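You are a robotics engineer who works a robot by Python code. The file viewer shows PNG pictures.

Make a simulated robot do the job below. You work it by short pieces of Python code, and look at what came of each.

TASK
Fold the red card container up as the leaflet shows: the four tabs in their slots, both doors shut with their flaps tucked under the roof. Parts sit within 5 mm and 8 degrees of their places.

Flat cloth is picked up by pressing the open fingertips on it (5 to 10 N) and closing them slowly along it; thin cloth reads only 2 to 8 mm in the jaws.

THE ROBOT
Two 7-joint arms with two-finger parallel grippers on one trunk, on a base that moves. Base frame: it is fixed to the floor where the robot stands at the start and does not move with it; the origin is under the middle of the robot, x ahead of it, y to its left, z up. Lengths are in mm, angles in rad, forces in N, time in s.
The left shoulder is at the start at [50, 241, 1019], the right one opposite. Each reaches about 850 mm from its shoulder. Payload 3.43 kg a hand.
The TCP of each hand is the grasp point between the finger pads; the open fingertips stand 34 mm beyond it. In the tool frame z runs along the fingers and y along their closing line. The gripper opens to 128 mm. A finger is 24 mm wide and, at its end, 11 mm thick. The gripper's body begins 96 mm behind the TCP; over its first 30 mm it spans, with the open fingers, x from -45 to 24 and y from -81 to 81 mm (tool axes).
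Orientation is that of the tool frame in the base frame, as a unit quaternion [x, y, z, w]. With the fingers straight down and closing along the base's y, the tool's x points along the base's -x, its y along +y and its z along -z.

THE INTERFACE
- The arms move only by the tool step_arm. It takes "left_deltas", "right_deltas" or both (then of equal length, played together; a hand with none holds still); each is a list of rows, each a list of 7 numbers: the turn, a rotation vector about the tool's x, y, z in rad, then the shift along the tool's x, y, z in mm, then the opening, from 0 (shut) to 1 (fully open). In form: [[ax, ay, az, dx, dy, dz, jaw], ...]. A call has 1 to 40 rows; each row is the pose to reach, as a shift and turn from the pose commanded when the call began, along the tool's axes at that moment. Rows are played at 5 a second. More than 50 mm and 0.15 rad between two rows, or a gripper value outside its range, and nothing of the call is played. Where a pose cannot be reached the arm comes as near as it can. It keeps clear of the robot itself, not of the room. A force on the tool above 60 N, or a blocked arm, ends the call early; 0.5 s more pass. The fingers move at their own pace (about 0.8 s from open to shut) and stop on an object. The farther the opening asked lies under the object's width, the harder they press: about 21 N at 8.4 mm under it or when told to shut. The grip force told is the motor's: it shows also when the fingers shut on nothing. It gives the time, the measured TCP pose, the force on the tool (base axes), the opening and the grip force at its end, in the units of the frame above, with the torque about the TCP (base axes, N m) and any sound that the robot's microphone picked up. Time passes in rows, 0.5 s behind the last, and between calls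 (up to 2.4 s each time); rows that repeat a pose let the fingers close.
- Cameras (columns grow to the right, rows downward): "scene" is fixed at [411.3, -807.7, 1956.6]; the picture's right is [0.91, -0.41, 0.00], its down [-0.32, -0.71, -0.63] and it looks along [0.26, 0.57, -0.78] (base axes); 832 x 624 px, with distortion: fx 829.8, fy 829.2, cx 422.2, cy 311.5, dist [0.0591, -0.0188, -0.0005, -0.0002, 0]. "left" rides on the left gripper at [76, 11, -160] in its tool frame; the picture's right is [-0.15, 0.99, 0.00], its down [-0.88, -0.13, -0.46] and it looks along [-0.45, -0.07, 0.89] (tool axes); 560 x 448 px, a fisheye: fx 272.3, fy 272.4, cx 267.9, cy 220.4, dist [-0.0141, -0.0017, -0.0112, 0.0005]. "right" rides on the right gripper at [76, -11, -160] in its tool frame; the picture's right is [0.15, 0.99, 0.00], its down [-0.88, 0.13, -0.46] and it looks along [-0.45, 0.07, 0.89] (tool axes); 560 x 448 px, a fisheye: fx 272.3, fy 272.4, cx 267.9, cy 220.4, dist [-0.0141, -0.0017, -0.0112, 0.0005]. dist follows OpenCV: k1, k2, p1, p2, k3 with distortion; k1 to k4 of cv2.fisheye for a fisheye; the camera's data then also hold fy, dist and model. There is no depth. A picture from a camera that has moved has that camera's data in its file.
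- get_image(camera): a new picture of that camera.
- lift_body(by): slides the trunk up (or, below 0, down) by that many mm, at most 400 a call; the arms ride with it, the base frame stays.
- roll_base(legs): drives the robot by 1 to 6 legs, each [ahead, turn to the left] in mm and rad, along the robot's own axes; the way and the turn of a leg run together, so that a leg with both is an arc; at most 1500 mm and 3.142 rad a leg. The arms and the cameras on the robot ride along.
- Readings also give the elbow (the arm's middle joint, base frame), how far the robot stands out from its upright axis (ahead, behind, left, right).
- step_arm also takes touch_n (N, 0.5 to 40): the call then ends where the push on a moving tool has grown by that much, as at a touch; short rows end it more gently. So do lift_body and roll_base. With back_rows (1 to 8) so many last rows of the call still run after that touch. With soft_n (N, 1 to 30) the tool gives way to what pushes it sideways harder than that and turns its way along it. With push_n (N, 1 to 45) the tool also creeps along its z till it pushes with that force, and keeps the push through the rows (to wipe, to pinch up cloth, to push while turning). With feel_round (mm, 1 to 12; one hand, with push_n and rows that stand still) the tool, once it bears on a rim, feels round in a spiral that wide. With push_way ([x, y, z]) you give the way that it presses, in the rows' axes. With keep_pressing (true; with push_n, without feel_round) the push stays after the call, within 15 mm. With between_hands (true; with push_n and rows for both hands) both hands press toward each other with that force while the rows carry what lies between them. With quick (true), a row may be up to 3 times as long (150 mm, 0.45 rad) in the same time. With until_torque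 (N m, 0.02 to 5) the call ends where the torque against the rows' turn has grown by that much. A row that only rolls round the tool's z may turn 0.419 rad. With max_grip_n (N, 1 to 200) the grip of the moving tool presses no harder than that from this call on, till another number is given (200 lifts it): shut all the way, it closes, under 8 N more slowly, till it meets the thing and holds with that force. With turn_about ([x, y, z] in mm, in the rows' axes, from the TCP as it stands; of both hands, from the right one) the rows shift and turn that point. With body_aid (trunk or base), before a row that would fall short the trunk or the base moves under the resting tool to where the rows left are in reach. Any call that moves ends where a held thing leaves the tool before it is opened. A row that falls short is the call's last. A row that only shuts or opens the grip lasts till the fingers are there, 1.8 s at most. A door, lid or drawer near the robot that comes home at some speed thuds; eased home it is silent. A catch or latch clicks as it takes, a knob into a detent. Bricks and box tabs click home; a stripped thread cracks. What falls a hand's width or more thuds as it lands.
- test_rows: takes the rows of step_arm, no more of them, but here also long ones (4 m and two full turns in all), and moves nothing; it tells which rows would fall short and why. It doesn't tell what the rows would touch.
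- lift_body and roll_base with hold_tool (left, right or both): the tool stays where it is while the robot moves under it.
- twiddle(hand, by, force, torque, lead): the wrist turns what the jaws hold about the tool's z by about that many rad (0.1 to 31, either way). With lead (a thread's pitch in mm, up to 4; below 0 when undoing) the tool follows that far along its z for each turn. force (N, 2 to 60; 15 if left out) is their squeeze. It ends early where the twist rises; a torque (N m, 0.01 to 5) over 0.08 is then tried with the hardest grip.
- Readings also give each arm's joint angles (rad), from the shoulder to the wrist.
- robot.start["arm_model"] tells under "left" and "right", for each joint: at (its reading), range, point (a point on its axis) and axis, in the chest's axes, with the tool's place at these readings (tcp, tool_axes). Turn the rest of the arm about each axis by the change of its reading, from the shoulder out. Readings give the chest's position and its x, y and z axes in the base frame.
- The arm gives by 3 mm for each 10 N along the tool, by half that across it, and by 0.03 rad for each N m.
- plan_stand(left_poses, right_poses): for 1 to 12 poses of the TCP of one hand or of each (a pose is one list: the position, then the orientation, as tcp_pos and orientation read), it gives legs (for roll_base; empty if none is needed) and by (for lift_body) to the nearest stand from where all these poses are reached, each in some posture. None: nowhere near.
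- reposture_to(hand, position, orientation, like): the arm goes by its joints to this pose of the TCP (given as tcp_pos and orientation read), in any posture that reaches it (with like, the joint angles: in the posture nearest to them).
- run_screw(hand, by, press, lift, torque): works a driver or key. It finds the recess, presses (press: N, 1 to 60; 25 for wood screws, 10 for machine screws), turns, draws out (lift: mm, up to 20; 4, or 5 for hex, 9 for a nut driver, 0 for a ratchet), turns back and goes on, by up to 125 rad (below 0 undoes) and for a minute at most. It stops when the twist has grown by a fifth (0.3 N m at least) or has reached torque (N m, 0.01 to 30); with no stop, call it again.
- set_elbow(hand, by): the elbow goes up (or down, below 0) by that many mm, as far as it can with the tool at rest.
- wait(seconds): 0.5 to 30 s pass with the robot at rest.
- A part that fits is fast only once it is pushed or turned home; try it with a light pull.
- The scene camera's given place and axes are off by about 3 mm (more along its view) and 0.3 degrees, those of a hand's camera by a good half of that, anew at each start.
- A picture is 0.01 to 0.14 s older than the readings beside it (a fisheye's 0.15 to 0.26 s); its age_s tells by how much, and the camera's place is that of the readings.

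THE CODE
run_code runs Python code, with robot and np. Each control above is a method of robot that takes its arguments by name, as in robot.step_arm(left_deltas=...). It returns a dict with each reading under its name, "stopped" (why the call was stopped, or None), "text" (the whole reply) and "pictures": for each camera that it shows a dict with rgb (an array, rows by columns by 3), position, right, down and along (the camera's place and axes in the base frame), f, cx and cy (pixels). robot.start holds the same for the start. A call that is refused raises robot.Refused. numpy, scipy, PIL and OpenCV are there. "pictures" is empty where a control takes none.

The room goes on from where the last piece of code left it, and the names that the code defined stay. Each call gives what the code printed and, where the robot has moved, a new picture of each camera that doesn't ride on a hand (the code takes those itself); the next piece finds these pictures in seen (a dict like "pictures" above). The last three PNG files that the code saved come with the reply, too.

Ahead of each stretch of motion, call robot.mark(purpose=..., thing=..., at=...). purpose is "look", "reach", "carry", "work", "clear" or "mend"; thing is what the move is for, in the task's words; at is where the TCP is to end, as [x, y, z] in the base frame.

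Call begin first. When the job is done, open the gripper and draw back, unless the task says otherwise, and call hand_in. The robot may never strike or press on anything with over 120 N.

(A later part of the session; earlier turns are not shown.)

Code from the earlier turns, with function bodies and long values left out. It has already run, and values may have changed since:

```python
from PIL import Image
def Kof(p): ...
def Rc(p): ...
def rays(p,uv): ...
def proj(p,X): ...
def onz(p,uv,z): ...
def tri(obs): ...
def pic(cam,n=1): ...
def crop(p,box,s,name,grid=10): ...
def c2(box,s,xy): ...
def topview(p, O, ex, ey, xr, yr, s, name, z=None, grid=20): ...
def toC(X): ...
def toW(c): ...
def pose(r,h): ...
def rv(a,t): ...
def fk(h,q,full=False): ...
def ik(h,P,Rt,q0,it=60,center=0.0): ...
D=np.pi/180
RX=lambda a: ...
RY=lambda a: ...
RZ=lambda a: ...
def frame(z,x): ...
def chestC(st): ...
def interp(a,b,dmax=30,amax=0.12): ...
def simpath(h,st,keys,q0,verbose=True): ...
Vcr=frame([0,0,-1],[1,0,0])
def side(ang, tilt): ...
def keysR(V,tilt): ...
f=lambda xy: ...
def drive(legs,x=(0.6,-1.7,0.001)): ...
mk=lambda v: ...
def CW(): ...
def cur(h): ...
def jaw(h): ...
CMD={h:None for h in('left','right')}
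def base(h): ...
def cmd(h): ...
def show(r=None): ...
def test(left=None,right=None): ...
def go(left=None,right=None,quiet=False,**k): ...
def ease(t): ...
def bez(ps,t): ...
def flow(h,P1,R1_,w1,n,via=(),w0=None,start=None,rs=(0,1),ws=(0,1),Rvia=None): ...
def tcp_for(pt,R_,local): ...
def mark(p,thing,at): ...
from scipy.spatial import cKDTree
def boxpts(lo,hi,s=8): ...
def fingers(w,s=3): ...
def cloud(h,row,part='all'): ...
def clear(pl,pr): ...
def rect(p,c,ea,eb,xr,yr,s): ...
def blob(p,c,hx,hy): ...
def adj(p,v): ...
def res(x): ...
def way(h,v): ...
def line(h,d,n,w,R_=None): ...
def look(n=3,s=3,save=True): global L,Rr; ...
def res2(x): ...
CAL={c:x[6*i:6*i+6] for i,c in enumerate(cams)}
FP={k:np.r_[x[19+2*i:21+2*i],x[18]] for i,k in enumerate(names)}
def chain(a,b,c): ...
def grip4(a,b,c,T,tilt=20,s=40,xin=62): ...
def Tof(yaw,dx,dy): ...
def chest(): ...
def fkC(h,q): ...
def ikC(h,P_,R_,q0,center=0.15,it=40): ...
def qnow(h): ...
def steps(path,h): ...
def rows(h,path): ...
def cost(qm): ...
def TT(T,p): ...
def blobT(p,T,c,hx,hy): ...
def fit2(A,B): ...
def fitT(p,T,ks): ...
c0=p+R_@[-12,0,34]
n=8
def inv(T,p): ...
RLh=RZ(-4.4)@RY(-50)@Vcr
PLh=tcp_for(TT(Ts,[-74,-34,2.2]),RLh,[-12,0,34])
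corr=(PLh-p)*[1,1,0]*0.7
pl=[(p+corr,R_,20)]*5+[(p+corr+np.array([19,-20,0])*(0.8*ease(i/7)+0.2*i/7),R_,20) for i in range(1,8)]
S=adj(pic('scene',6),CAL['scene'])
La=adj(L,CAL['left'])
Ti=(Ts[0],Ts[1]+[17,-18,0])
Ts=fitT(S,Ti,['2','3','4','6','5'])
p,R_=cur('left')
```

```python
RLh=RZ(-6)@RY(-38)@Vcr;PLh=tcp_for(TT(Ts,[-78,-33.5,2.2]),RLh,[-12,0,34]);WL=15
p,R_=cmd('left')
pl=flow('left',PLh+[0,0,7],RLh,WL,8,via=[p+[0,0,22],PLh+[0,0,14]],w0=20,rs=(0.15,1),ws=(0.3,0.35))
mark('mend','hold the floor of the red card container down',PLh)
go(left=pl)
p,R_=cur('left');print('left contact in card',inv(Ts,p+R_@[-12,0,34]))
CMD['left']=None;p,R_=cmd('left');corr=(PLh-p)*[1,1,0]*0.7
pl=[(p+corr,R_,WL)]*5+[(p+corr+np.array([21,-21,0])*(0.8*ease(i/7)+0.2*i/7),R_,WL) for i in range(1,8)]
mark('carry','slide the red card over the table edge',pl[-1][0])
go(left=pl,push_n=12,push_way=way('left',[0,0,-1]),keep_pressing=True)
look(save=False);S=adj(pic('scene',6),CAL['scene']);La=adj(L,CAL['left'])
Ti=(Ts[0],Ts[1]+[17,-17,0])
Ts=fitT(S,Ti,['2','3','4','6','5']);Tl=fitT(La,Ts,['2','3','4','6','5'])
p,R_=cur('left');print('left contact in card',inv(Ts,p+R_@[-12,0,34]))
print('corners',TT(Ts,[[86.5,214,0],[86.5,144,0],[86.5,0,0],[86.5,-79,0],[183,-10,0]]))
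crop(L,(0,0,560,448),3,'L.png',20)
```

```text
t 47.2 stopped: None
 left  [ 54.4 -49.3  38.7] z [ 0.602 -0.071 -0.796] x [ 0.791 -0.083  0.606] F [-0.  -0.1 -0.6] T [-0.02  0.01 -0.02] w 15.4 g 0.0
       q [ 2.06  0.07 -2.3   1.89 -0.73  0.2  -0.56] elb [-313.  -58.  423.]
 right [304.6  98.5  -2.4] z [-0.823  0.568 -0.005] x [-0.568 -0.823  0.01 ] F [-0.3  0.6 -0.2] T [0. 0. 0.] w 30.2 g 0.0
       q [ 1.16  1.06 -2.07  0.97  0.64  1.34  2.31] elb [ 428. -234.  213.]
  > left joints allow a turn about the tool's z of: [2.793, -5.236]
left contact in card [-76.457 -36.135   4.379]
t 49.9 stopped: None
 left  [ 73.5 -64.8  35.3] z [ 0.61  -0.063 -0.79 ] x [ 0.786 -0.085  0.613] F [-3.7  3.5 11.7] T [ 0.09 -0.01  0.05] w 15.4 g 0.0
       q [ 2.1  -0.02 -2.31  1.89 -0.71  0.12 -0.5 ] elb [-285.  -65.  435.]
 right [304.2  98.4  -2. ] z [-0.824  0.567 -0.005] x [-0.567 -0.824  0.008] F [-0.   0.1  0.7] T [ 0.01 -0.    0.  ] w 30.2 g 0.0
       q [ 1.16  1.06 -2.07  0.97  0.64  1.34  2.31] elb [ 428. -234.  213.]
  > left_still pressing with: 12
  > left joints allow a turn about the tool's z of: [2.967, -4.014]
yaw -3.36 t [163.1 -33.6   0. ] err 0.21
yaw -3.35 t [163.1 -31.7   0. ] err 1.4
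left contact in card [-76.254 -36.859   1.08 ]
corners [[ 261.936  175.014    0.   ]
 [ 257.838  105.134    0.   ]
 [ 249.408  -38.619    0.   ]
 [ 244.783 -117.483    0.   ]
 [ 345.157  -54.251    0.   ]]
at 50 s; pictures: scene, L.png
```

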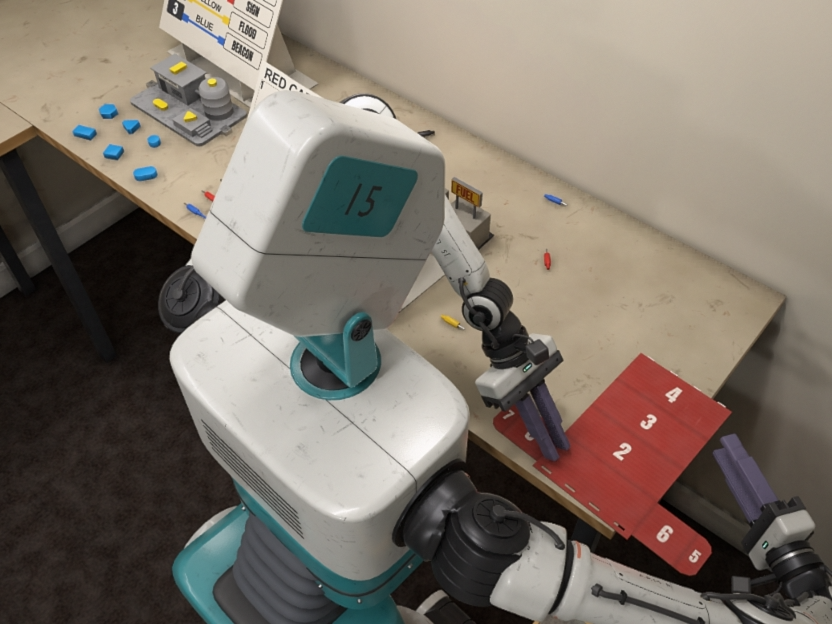

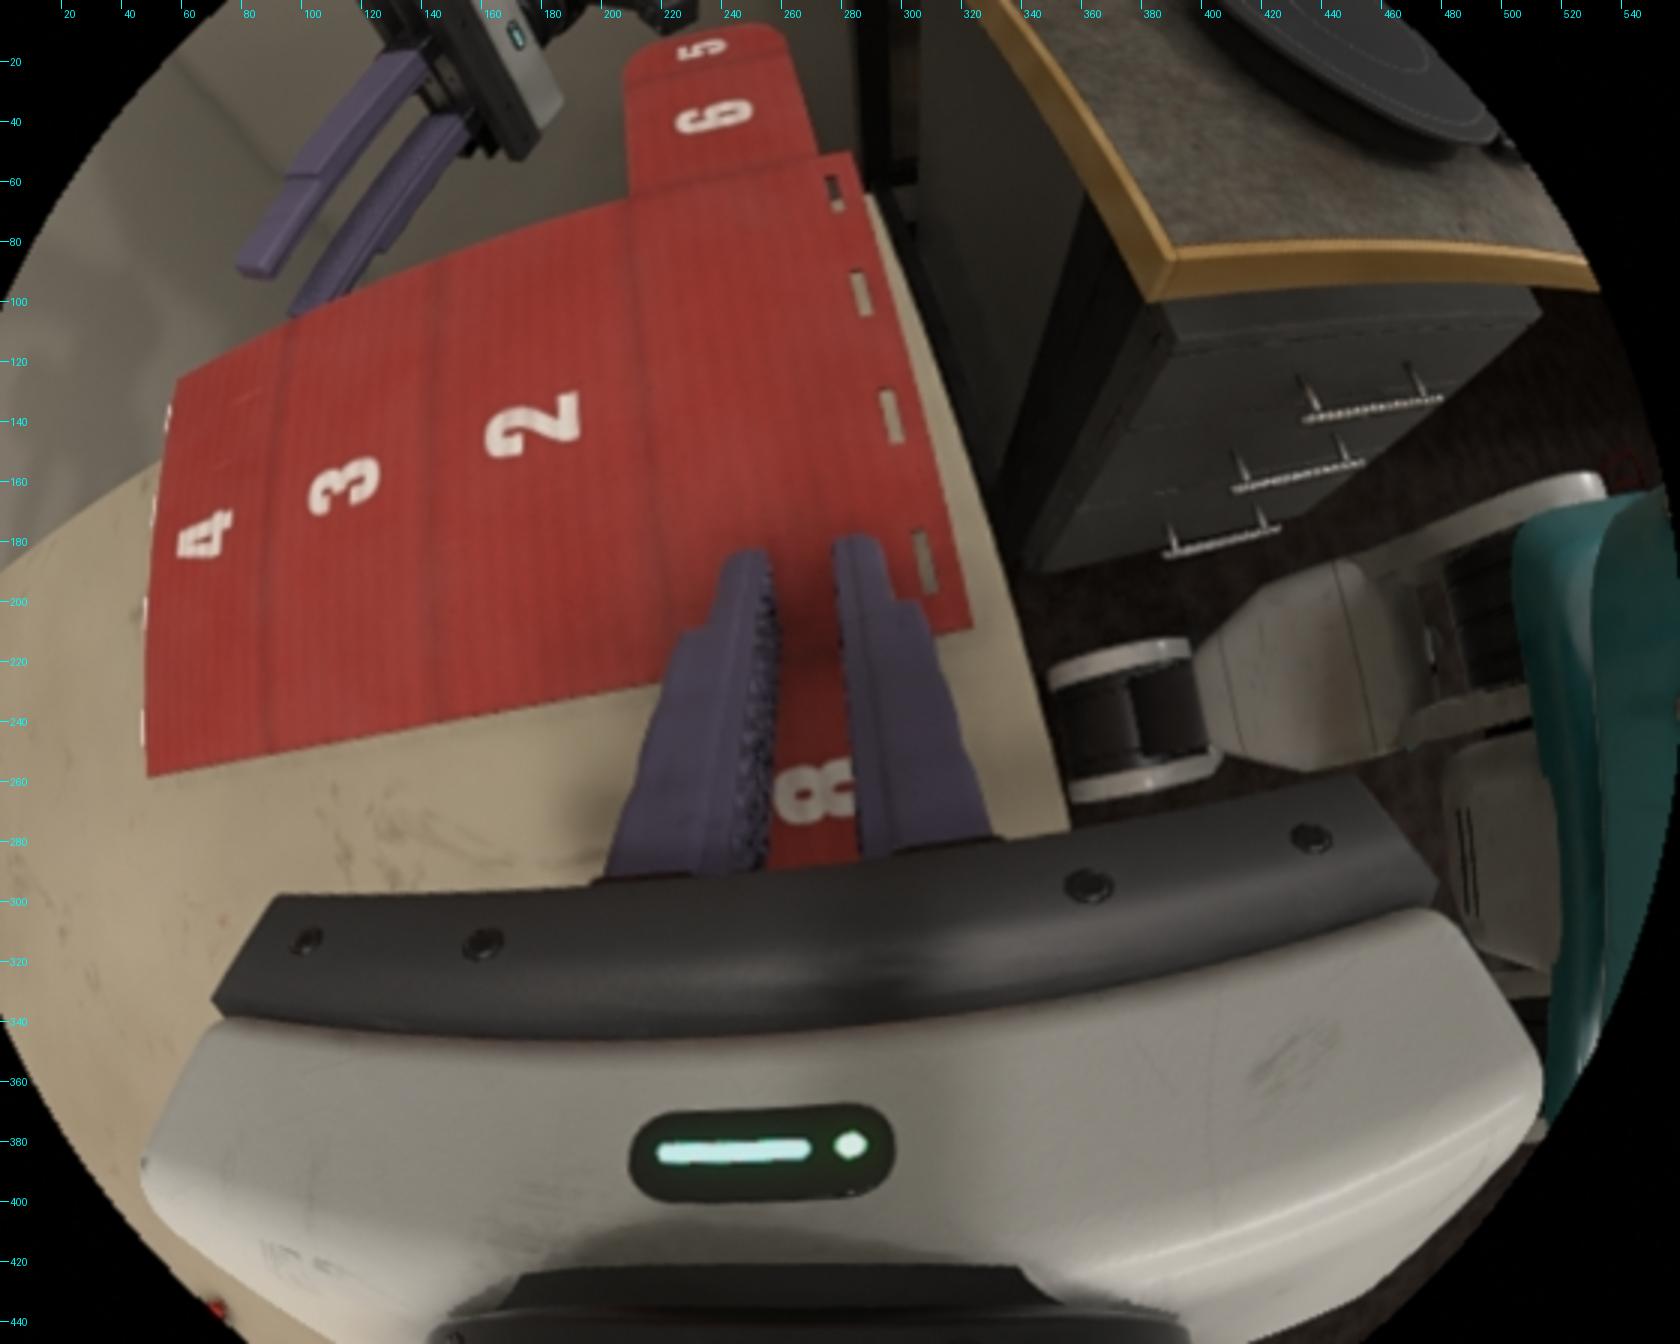

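```python
T=(Ts[0],(Ts[1]*2+Tl[1])/3)
L2_,L3_,L4_=72.0,71.3,70.3;H12=np.array([0,0.5,0.7]);XC=0.6
def strip(a,b,s=3):
    return np.array([a+(b-a)*t+[x,0,0] for t in np.linspace(0,1,25) for x in np.linspace(XC-85.3,XC+85.3,58)])
def doorpts(sg,d=0,fl=0):
    h=np.array([XC+sg*86,0,0.7]);u=np.array([sg*np.cos(d*D),0,np.sin(d*D)]);v=np.array([sg*np.cos((d+fl)*D),0,np.sin((d+fl)*D)])
    A=[h+u*s+[0,y,0] for s in np.linspace(0,68.5,30) for y in np.linspace(-67.2,-1,24)]
    B=[h+u*68.5+v*s+[0,y,0] for s in np.linspace(0,28.5,15) for y in np.linspace(-67.2,-1,24) if abs(y+34.1)<=33.2-max(0,s-12)**2/22]
    return np.array(A),np.array(B)
def checkfold(angs,tilt,s,xin,v=True):
    LH=cKDTree(inv(T,cloud('left',(*cur('left'),jaw('left')))));dr=np.vstack(doorpts(1));o=[]
    for a,b,c in angs:
        h23,h34,tip=chain(a,b,c);tip=tip+(tip-h34)/L4_*2.5;row=(*grip4(a,b,c,T,tilt,s,xin),2);Cr=cloud('right',row);RH=cKDTree(inv(T,Cr))
        tb=np.maximum.reduce([Cr[:,2],Cr[:,0]-226,-119-Cr[:,1]]).min()
        o.append([a,b,c,LH.query(strip(H12,h23))[0].min(),LH.query(strip(h23,h34))[0].min(),LH.query(strip(h34,tip))[0].min(),RH.query(dr)[0].min(),RH.query(strip(h23,h34))[0].min(),tb,tip[1],tip[2]])
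    print('a b c | L-2 L-3 L-4 | R-door R-3 R-table | tipY tipZ');print(np.array(o).round(0).astype(int))
seq=[(0,0,0),(15,12,8),(40,12,8),(70,12,8),(100,12,8),(95,40,8),(85,70,10),(72,95,12),(65,108,18),(62,95,50),(60,80,85),(60,76,108),(72,80,100),(82,85,94),(90,90,90)]
for tilt in (18,22):
    checkfold(seq,tilt,40,64)
    test(right=[(*grip4(*s_,T,tilt,40,64),30) for s_ in seq])
```

```text
a b c | L-2 L-3 L-4 | R-door R-3 R-table | tipY tipZ
[[   0    0    0   19   91  156   48   19    7  217    1]
 [  15   12    8   19   84  120   52   19   46  193   93]
 [  40   12    8   19   67   70   52   19   94  136  166]
 [  70   12    8   19   37   41   50   19  116   35  212]
 [ 100   12    8    3   12   25   48   19  111  -75  201]
 [  95   40    8    7   13   44   49   19  104 -114  167]
 [  85   70   10   16   16   32   18   19   84 -128  121]
 [  72   95   12   19   15   21    3   19   66 -120   86]
 [  65  108   18   19   11   13    4   19   49 -111   61]
 [  62   95   50   19   18   16   15   19   58  -96   59]
 [  60   80   85   19   27    8   49   19   64  -70   57]
 [  60   76  108   19   29    1   63   15   61  -47   47]
 [  72   80  100   19   20    1   53   17   50  -63   33]
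 [  82   85   94   18   15    2   39   18   35  -70   16]
 [  90   90   90   12   12    8   25   19   21  -71    0]]
TEST every row is in reach
a b c | L-2 L-3 L-4 | R-door R-3 R-table | tipY tipZ
[[   0    0    0   19   91  156   34   17    7  217    1]
 [  15   12    8   19   84  120   40   17   44  193   93]
 [  40   12    8   19   67   70   40   17   89  136  166]
 [  70   12    8   19   37   41   40   17  110   35  212]
 [ 100   12    8    3   12   25   38   17  107  -75  201]
 [  95   40    8    7   13   44   40   17  100 -114  167]
 [  85   70   10   16   16   32   15   17   82 -128  121]
 [  72   95   12   19   15   21    3   17   66 -120   86]
 [  65  108   18   19   11   13    3   17   49 -111   61]
 [  62   95   50   19   18   16   19   17   58  -96   59]
 [  60   80   85   19   27    8   57   17   64  -70   57]
 [  60   76  108   19   29    1   63   13   61  -47   47]
 [  72   80  100   19   20    1   53   15   50  -63   33]
 [  82   85   94   18   15    2   39   16   36  -70   16]
 [  90   90   90   12   12    8   26   17   22  -71    0]]
TEST every row is in reach
at 50 s; pictures: scene
```

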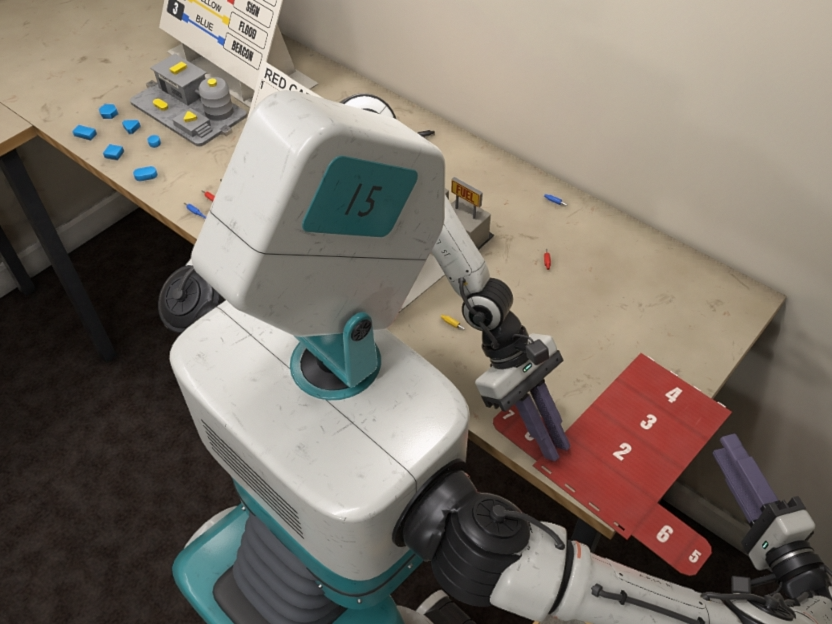

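```python
G=(20,40,64)
seq=[(0,0,0),(15,12,8),(40,12,8),(70,12,8),(99,12,8),(93,42,12),(87,70,22),(86,79,31),(85,86,43),(86,88,62),(89,80,86),(90,76,100),(90,85,94.5),(90,90,90)]
checkfold(seq,*G)
Pg,Rg=grip4(0,0,0,T,*G)
CMD['right']=None
pr=flow('right',Pg,Rg,16,8,via=[Pg-35*Rg[:,2]],w0=30,ws=(0.3,1))
mark('reach','wall 4',Pg)
go(right=pr);print(Pg,Rg[:,2],Rg[:,0])
look();crop(Rr,(200,100,340,300),6,'a.png')
```

```text
a b c | L-2 L-3 L-4 | R-door R-3 R-table | tipY tipZ
[[   0    0    0   19   91  156   41   18    7  217    1]
 [  15   12    8   19   84  120   46   18   45  193   93]
 [  40   12    8   19   67   70   46   18   92  136  166]
 [  70   12    8   19   37   41   45   18  112   35  212]
 [  99   12    8    4   12   23   43   18  109  -72  202]
 [  93   42   12    9   14   44   41   18  102 -115  163]
 [  87   70   22   14   16   31   18   18   81 -134  102]
 [  86   79   31   15   15   25   13   18   63 -133   71]
 [  85   86   43   16   14   20   12   18   45 -124   43]
 [  86   88   62   15   13   16   23   18   31 -106   20]
 [  89   80   86   13   14   14   37   18   34  -87   16]
 [  90   76  100   12   14    9   41   16   38  -74   17]
 [  90   85   94   12   13    8   32   17   28  -71    6]
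 [  90   90   90   12   12    8   26   18   21  -71    0]]
t 52.2 stopped: None
 left  [ 73.8 -65.   35.2] z [ 0.61  -0.063 -0.79 ] x [ 0.786 -0.085  0.613] F [-3.3  2.7 12. ] T [0.04 0.   0.  ] w 15.4 g 0.1
       q [ 2.1  -0.02 -2.31  1.9  -0.71  0.12 -0.5 ] elb [-285.  -65.  435.]
 right [269.9 133.2   2.8] z [-0.916  0.401 -0.003] x [-0.401 -0.916  0.   ] F [0.4 0.5 0.9] T [ 0.01  0.   -0.03] w 15.9 g 0.1
       q [ 1.14  0.79 -2.06  0.59  0.57  1.56  2.46] elb [ 378. -175.  182.]
  > left_still pressing with: 12
  > right joints allow a turn about the tool's z of: [0.524, -5.585]
[268.924 133.333   0.7  ] [-0.918  0.396  0.   ] [-0.396 -0.918 -0.   ]
at 52 s; pictures: scene, a.png
```

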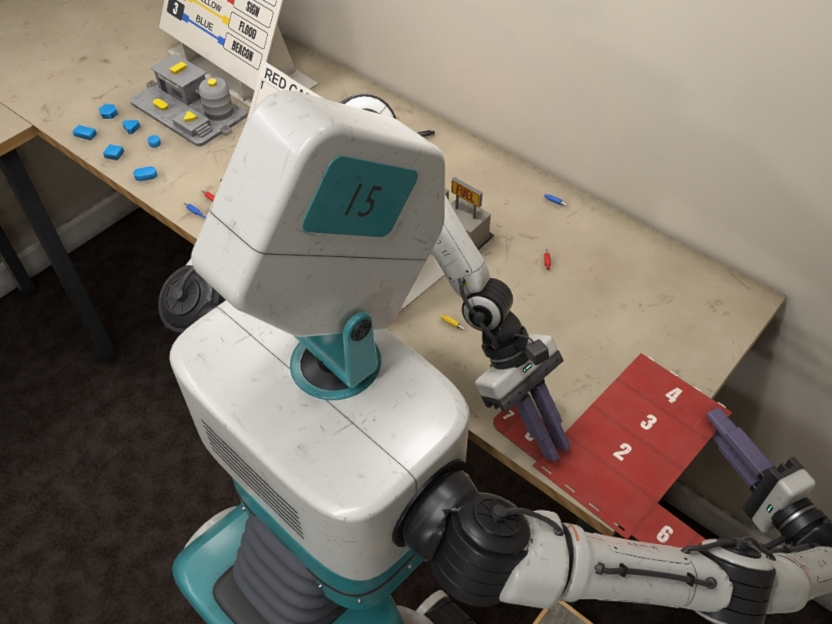

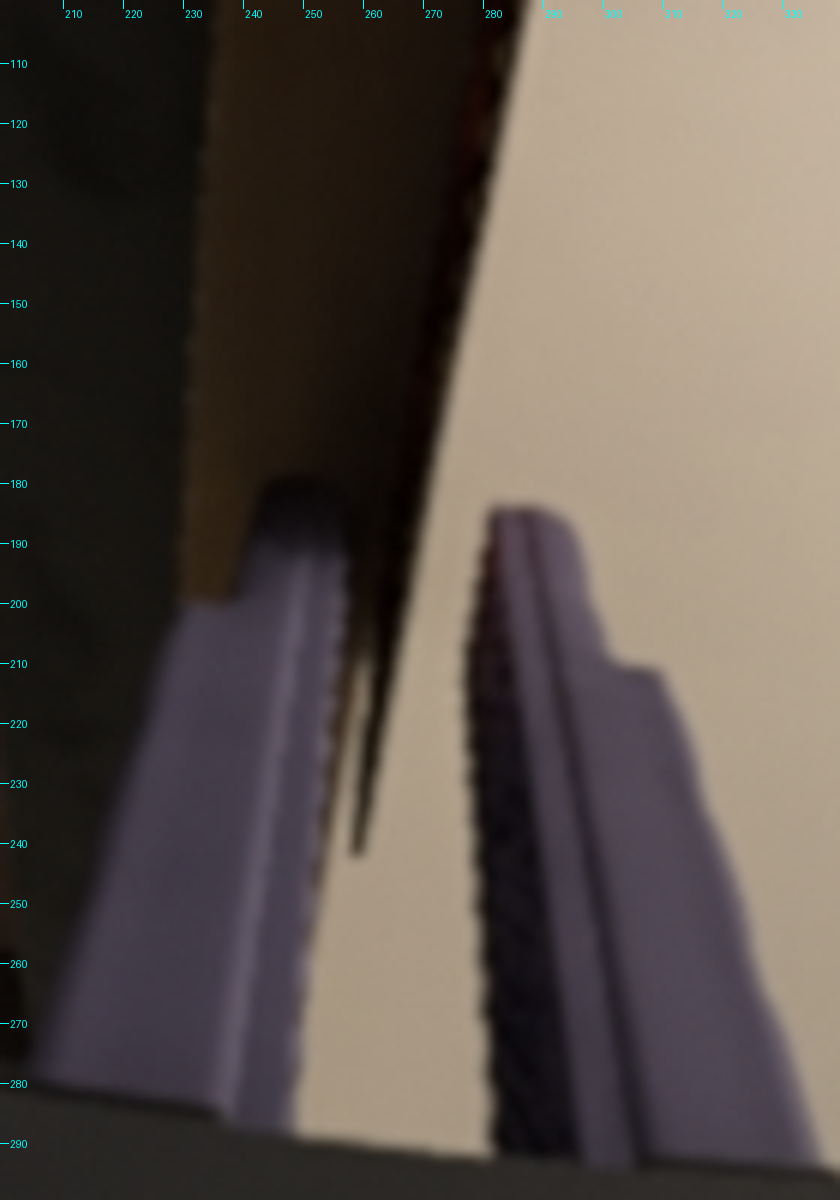

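```python
from scipy.interpolate import PchipInterpolator
def angpath(keys,n,e=0.6):
    K=np.array(keys,float);d=np.r_[0,np.cumsum(np.maximum(np.abs(np.diff(K.sum(1))),np.abs(np.diff(K,axis=0)).max(1)))];f_=PchipInterpolator(d/d[-1],K)
    return [f_(e*ease(i/n)+(1-e)*i/n) for i in range(1,n+1)]
CMD['right']=None;p,R_=cmd('right')
tipc=inv(T,p+34*R_[:,2]);print(tipc);G=(20,tipc[1]-(0.5+L2_+L3_),tipc[0]);print(G)
A1=angpath([(0.5,0,0),(15,11,7),(40,12,8),(70,12,8),(98,12,8)],22)
pr=[(p,R_,0)]+[(*grip4(*a,T,*G),0) for a in A1];print(steps(pr,'right'))
mark('work','step 2: fold wall 2 up',pr[-1][0])
go(right=pr);print(pr[-1][0])
look();crop(L,(0,0,560,448),3,'L.png',20);crop(Rr,(0,0,560,448),3,'R.png',20)
```

```text
[ 65.042 183.918   2.704]
(20, np.float64(40.118378447719124), np.float64(65.04249114682219))
(np.float64(21.770956690776917), np.float64(0.13322385759780378))
t 58.0 stopped: None
 left  [ 74.4 -65.   35.9] z [ 0.611 -0.065 -0.789] x [ 0.784 -0.086  0.614] F [-2.2  1.6 11.7] T [ 0.08 -0.05 -0.01] w 15.4 g 0.0
       q [ 2.1  -0.02 -2.31  1.89 -0.71  0.12 -0.5 ] elb [-286.  -62.  430.]
 right [258.4 -86.6 162.1] z [-0.946 -0.106  0.307] x [-0.321  0.458 -0.829] F [ 2.5 -0.1  1.5] T [ 0.02  0.01 -0.02] w 1.1 g 21.2
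       q [ 1.19  1.37 -1.78  1.42  0.22  1.84  0.52] elb [ 460. -312.  257.]
  > left_still pressing with: 12
  > right joints allow a turn about the tool's z of: [2.618, -3.491]
[257.118 -85.804 164.154]
at 58 s; pictures: scene, L.png, R.png
```

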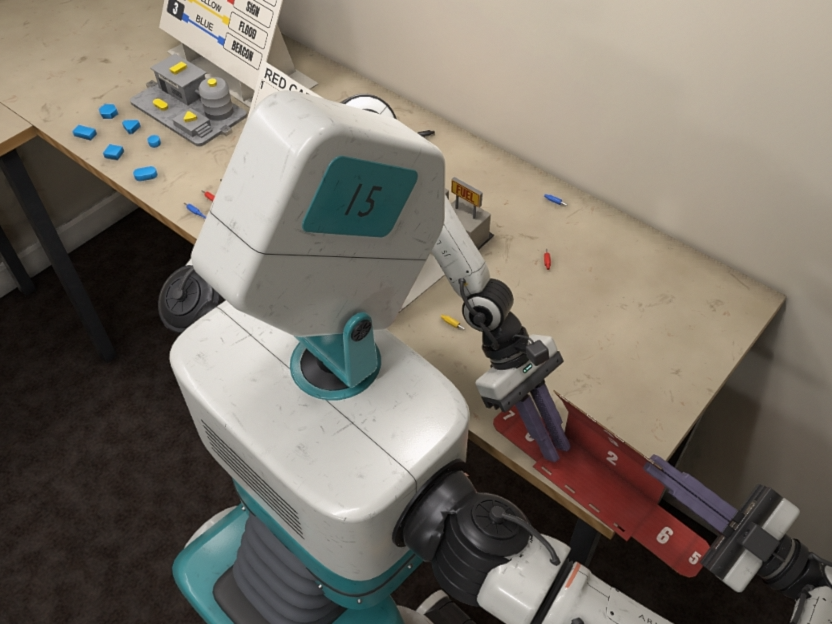

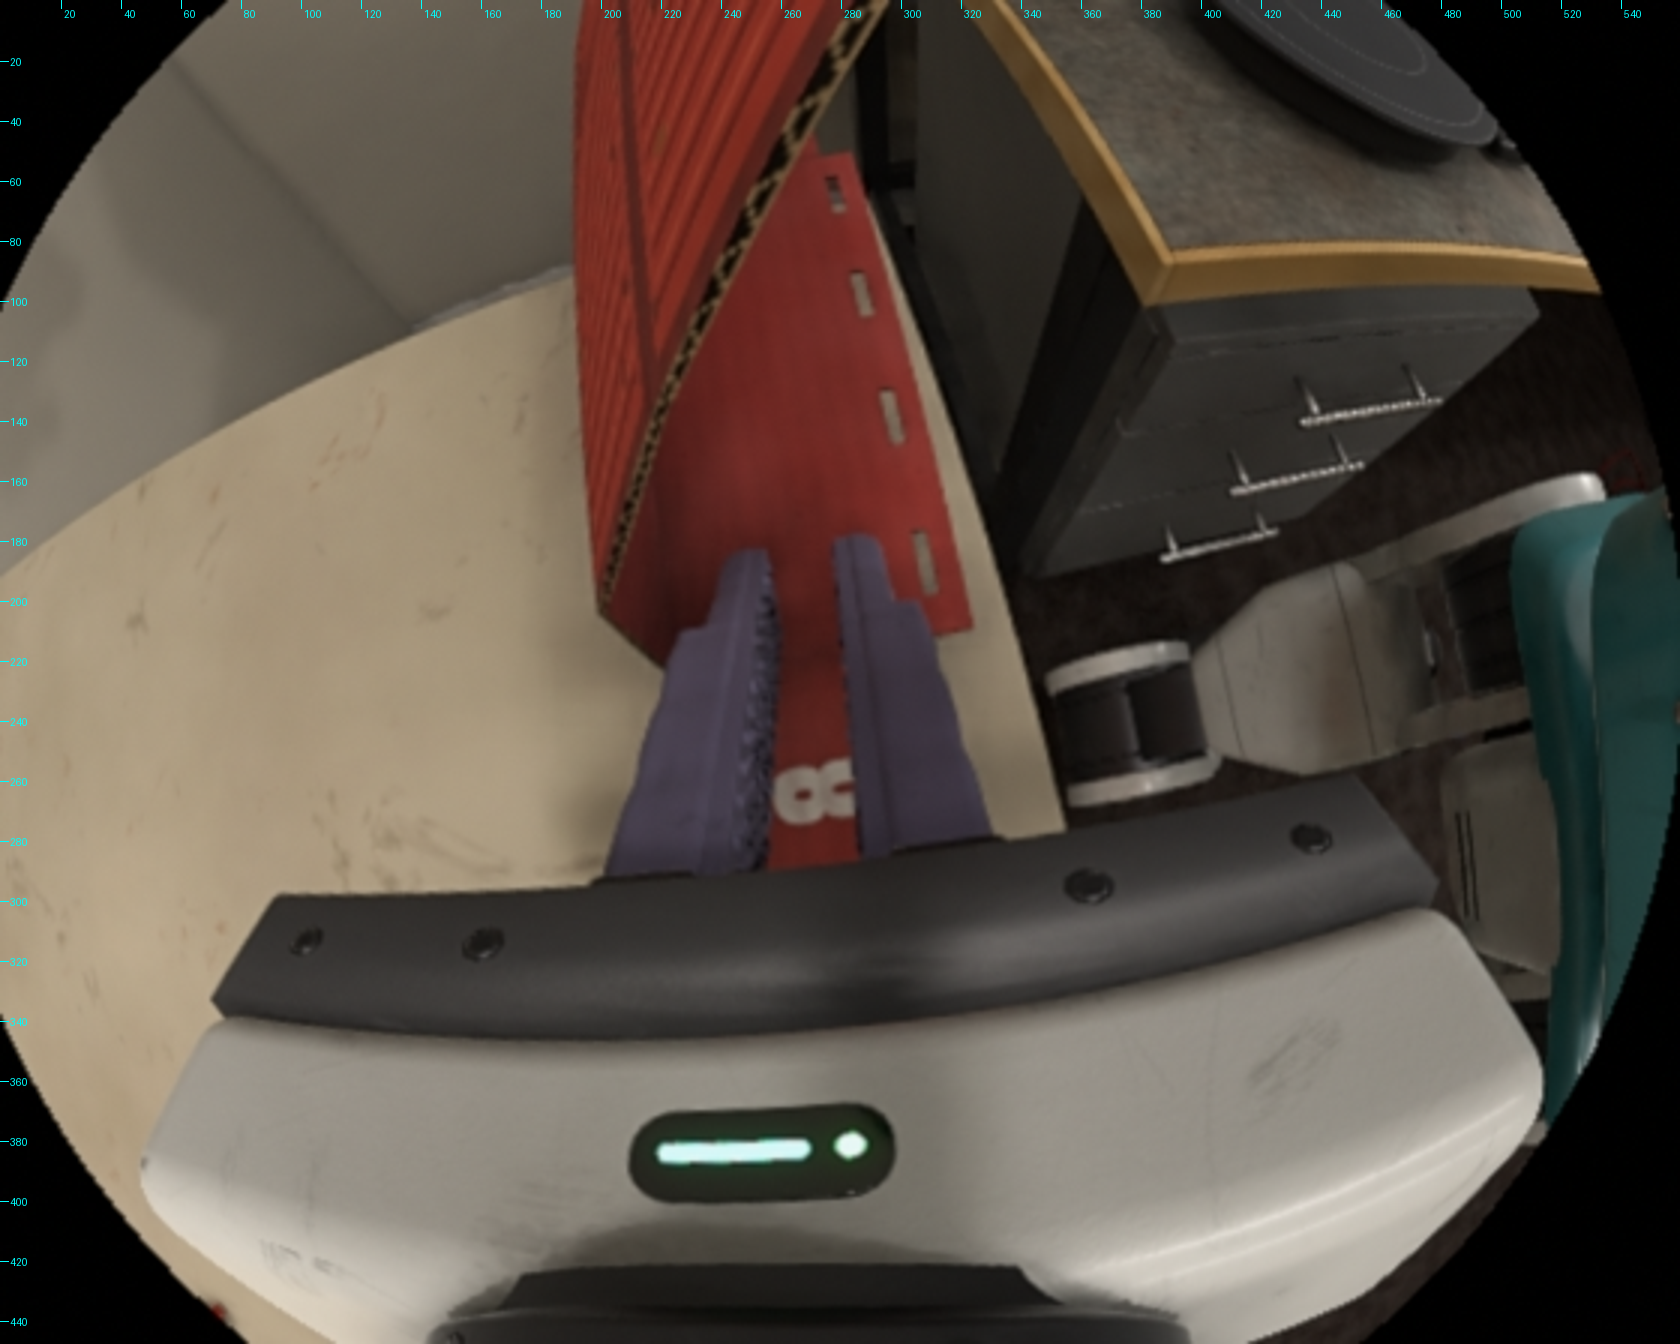

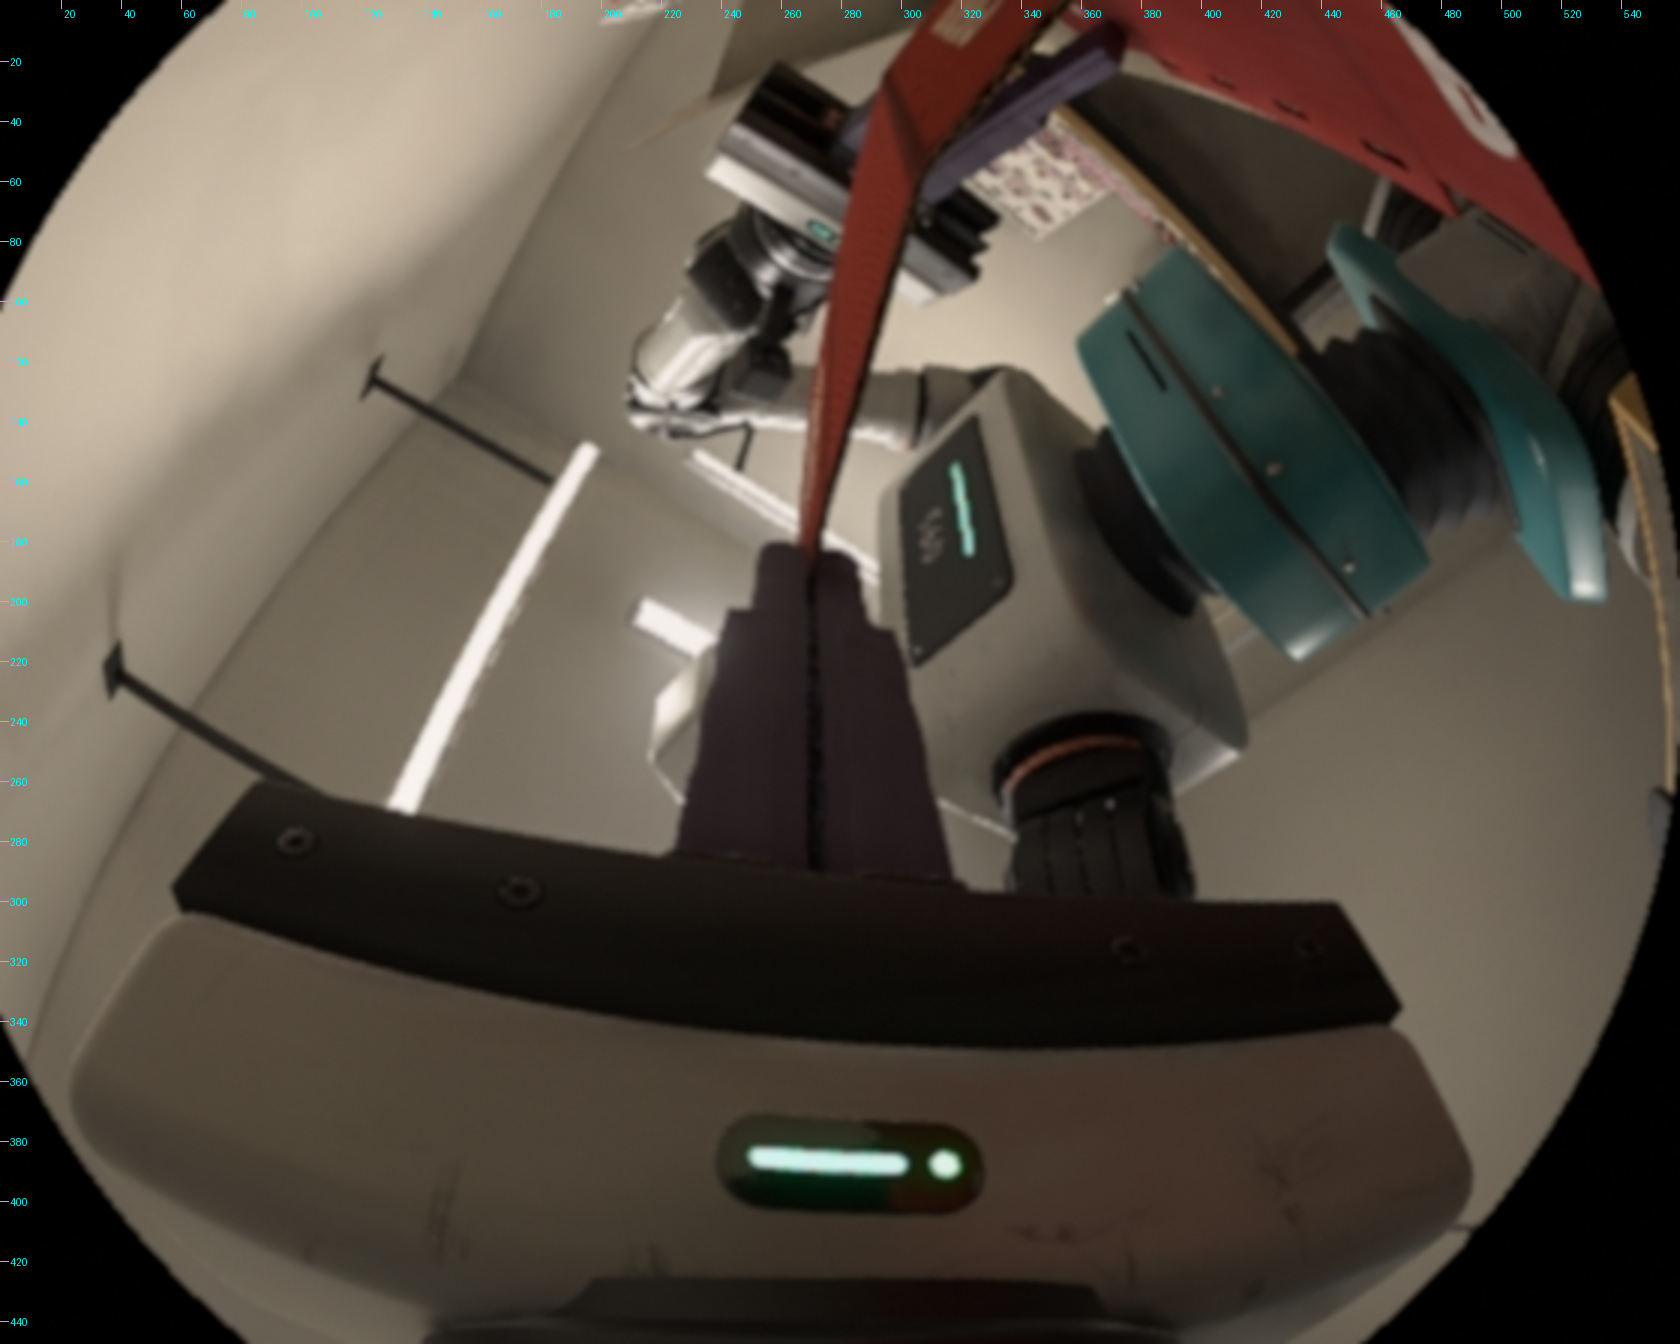

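```python
from PIL import ImageDraw
def onplane(p,uv,T,axis,val):
    d=rays(p,uv)@CW()@T[0];c=inv(T,toC(p['position']));return c+d*((val-c[axis])/d[:,axis])[:,None]
def over(p,T,segs,box,s,name=None,col=(0,255,0)):
    im=crop(p,box,s,None,20);d=ImageDraw.Draw(im)
    for a,b in segs:
        pts=np.array([np.array(a,float)+(np.array(b,float)-a)*t for t in np.linspace(0,1,12)]);uv=(proj(p,toW(TT(T,pts)))+0.5-box[:2])*s
        d.line([tuple(u) for u in uv],fill=col,width=1)
    if name:im.save(name)
    return im
def tubesegs(a,b,c):
    P_=[np.array([0,-78.7,0.7]),H12,*chain(a,b,c)];sg=[];xl,xr=np.array([XC-85.3,0,0]),np.array([XC+85.3,0,0])
    for u,v in zip(P_,P_[1:]): sg+=[(u+xl,v+xl),(u+xr,v+xr)]
    return sg+[(u+xl,u+xr) for u in P_]
La=adj(L,CAL['left']);Ra=adj(Rr,CAL['right'])
print('L edge',onplane(La,[f(u) for u in [(603,610),(660,410),(760,205),(870,0)]],T,0,XC-85.3))
print('R edge',onplane(Ra,[f(u) for u in [(1075,0),(990,100),(918,185),(855,390),(815,545)]],T,0,XC+85.3))
print(chain(98,12,8))
A2=angpath([(98,12,8),(94,42,12),(87,70,22),(86,79,31),(85,86,43),(86,88,62),(89,80,86),(90,76,100),(90,83.5,95.5)],36)
pr=[(*grip4(*a,T,*G),0) for a in A2];print(steps(pr,'right'));test(right=pr)
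Image.fromarray(np.hstack([over(La,T,tubesegs(98,12,8),(160,0,360,260),4),over(Ra,T,tubesegs(98,12,8),(230,0,520,260),4)])).save('a.png')
```

```text
L edge [[-84.7    -7.329  78.958]
 [-84.7   -34.4   140.407]
 [-84.7   -48.104 166.182]
 [-84.7   -56.431 182.675]]
R edge [[ 85.9    -5.479  30.859]
 [ 85.9    -7.14   53.667]
 [ 85.9    -7.935  72.571]
 [ 85.9   -23.824 109.832]
 [ 85.9   -39.848 144.027]]
(array([ 0.   , -9.52 , 71.999]), array([  0.   , -33.906, 138.999]), array([  0.   , -66.91 , 201.071]))
(np.float64(6.87488792858241), np.float64(0.10961134841841112))
TEST every row is in reach
at 58 s; pictures: scene, a.png
```

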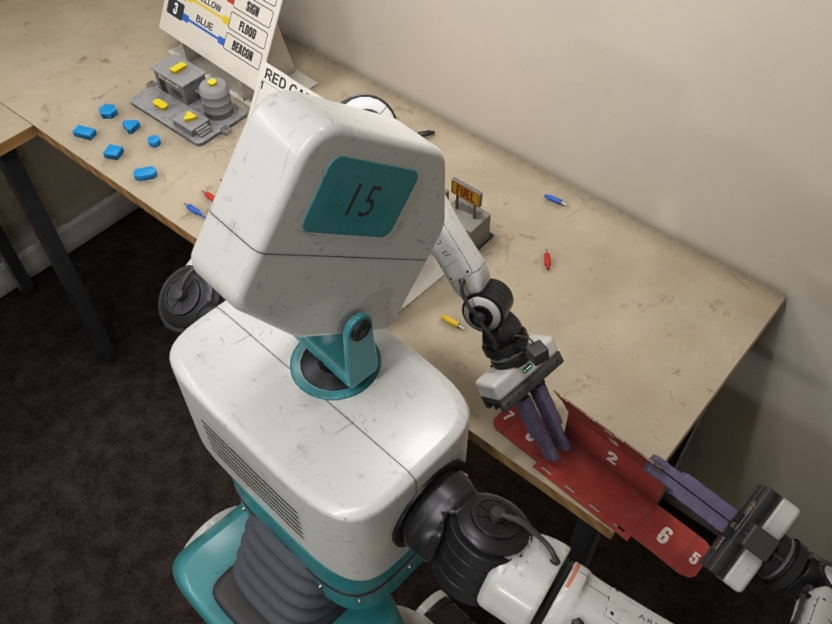

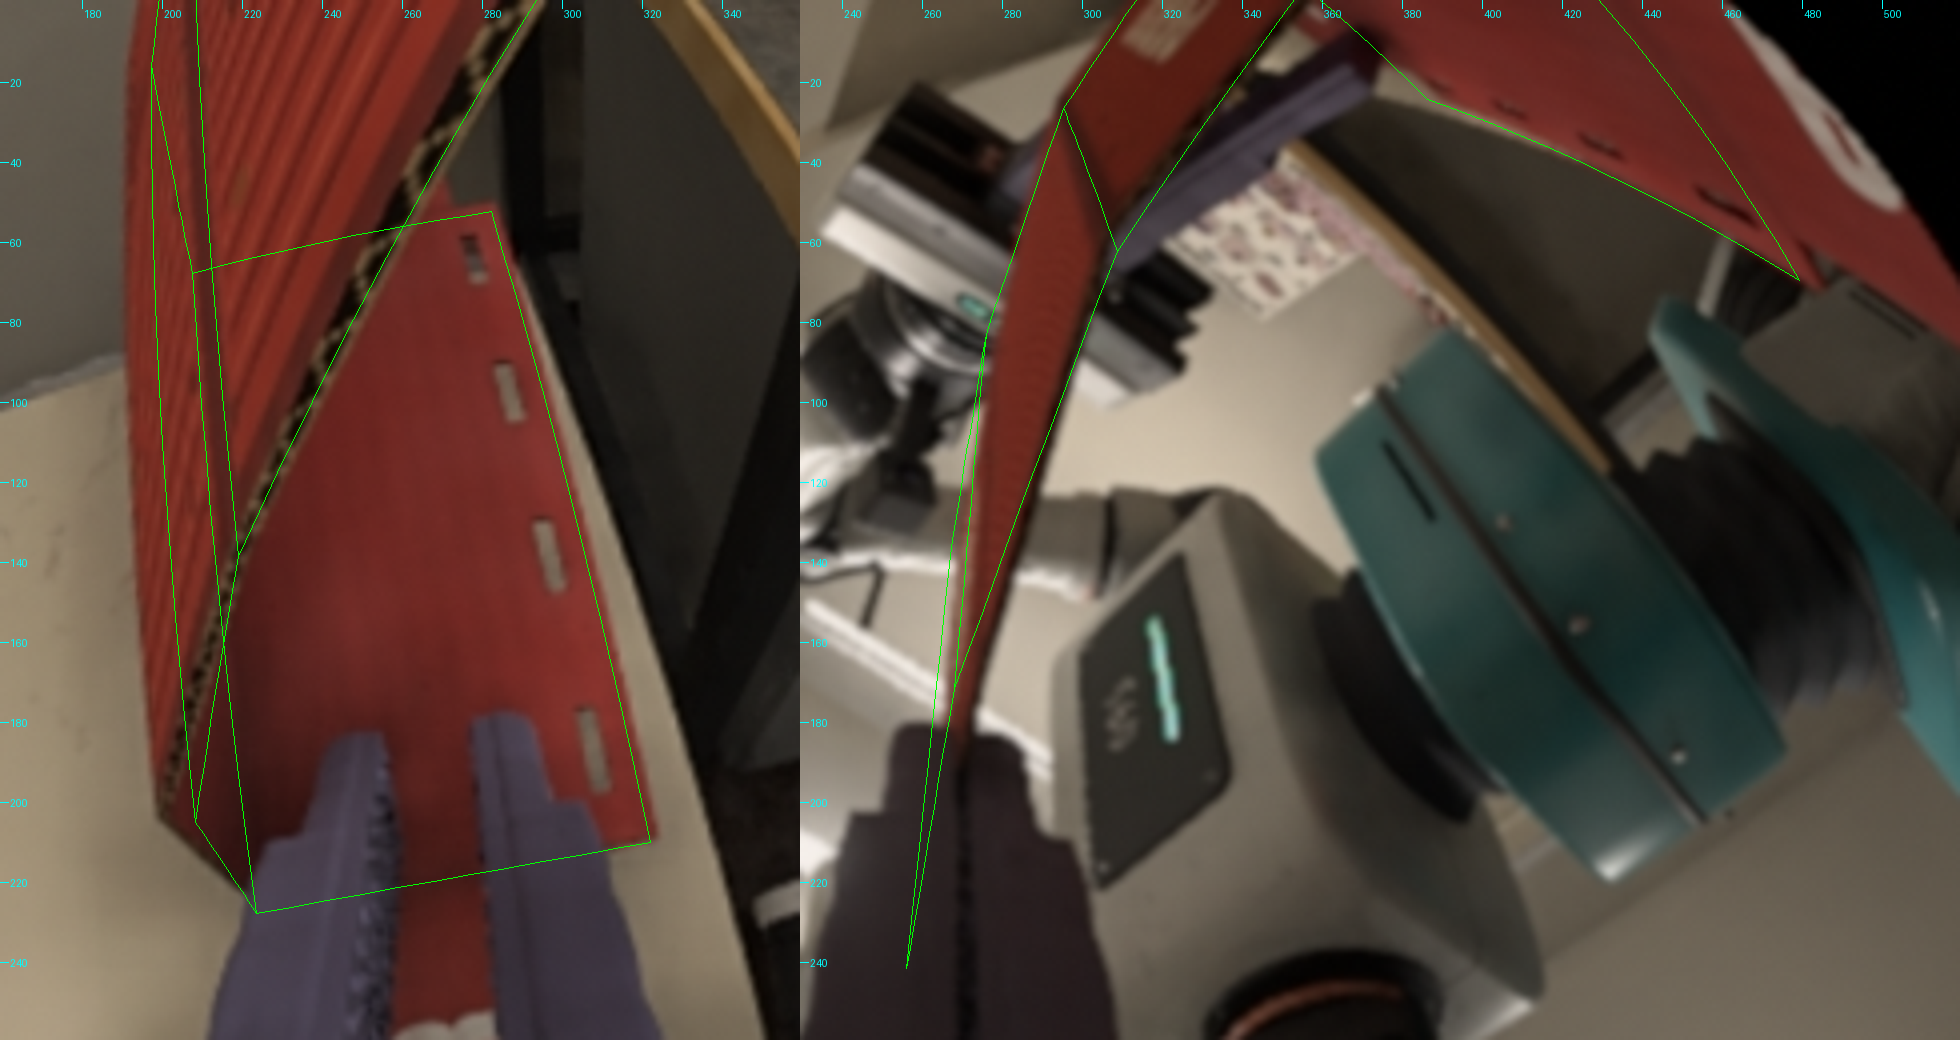

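```python
mark('work','steps 3 and 4: fold roof 3 over and wall 4 down',pr[-1][0])
go(right=pr);print(pr[-1][0])
look(4);La=adj(L,CAL['left']);Ra=adj(Rr,CAL['right']);S=adj(pic('scene',6),CAL['scene'])
crop(L,(140,20,420,300),5,'L.png',20);crop(Rr,(140,20,420,300),5,'R.png',20);crop(S,(510,410,680,560),8,'S.png',20)
```

```text
t 65.4 stopped: None
 left  [ 74.7 -65.1  35.9] z [ 0.611 -0.065 -0.789] x [ 0.785 -0.083  0.614] F [-1.7  1.3 10.9] T [ 0.03 -0.12  0.  ] w 15.4 g 0.0
       q [ 2.1  -0.02 -2.31  1.9  -0.7   0.12 -0.5 ] elb [-283.  -64.  432.]
 right [ 257.8 -110.8   51.9] z [-0.939  0.055 -0.339] x [-0.337  0.034  0.941] F [ 1.4 -0.  -0.5] T [-0.05 -0.2  -0.05] w 1.1 g 21.2
       q [ 1.06  1.62 -1.6   1.7  -0.31  1.33 -2.04] elb [ 466. -383.  283.]
  > left_still pressing with: 12
  > right joints allow a turn about the tool's z of: [5.061, -0.873]
[ 255.739 -109.321   52.286]
at 66 s; pictures: scene, L.png, R.png, S.png
```

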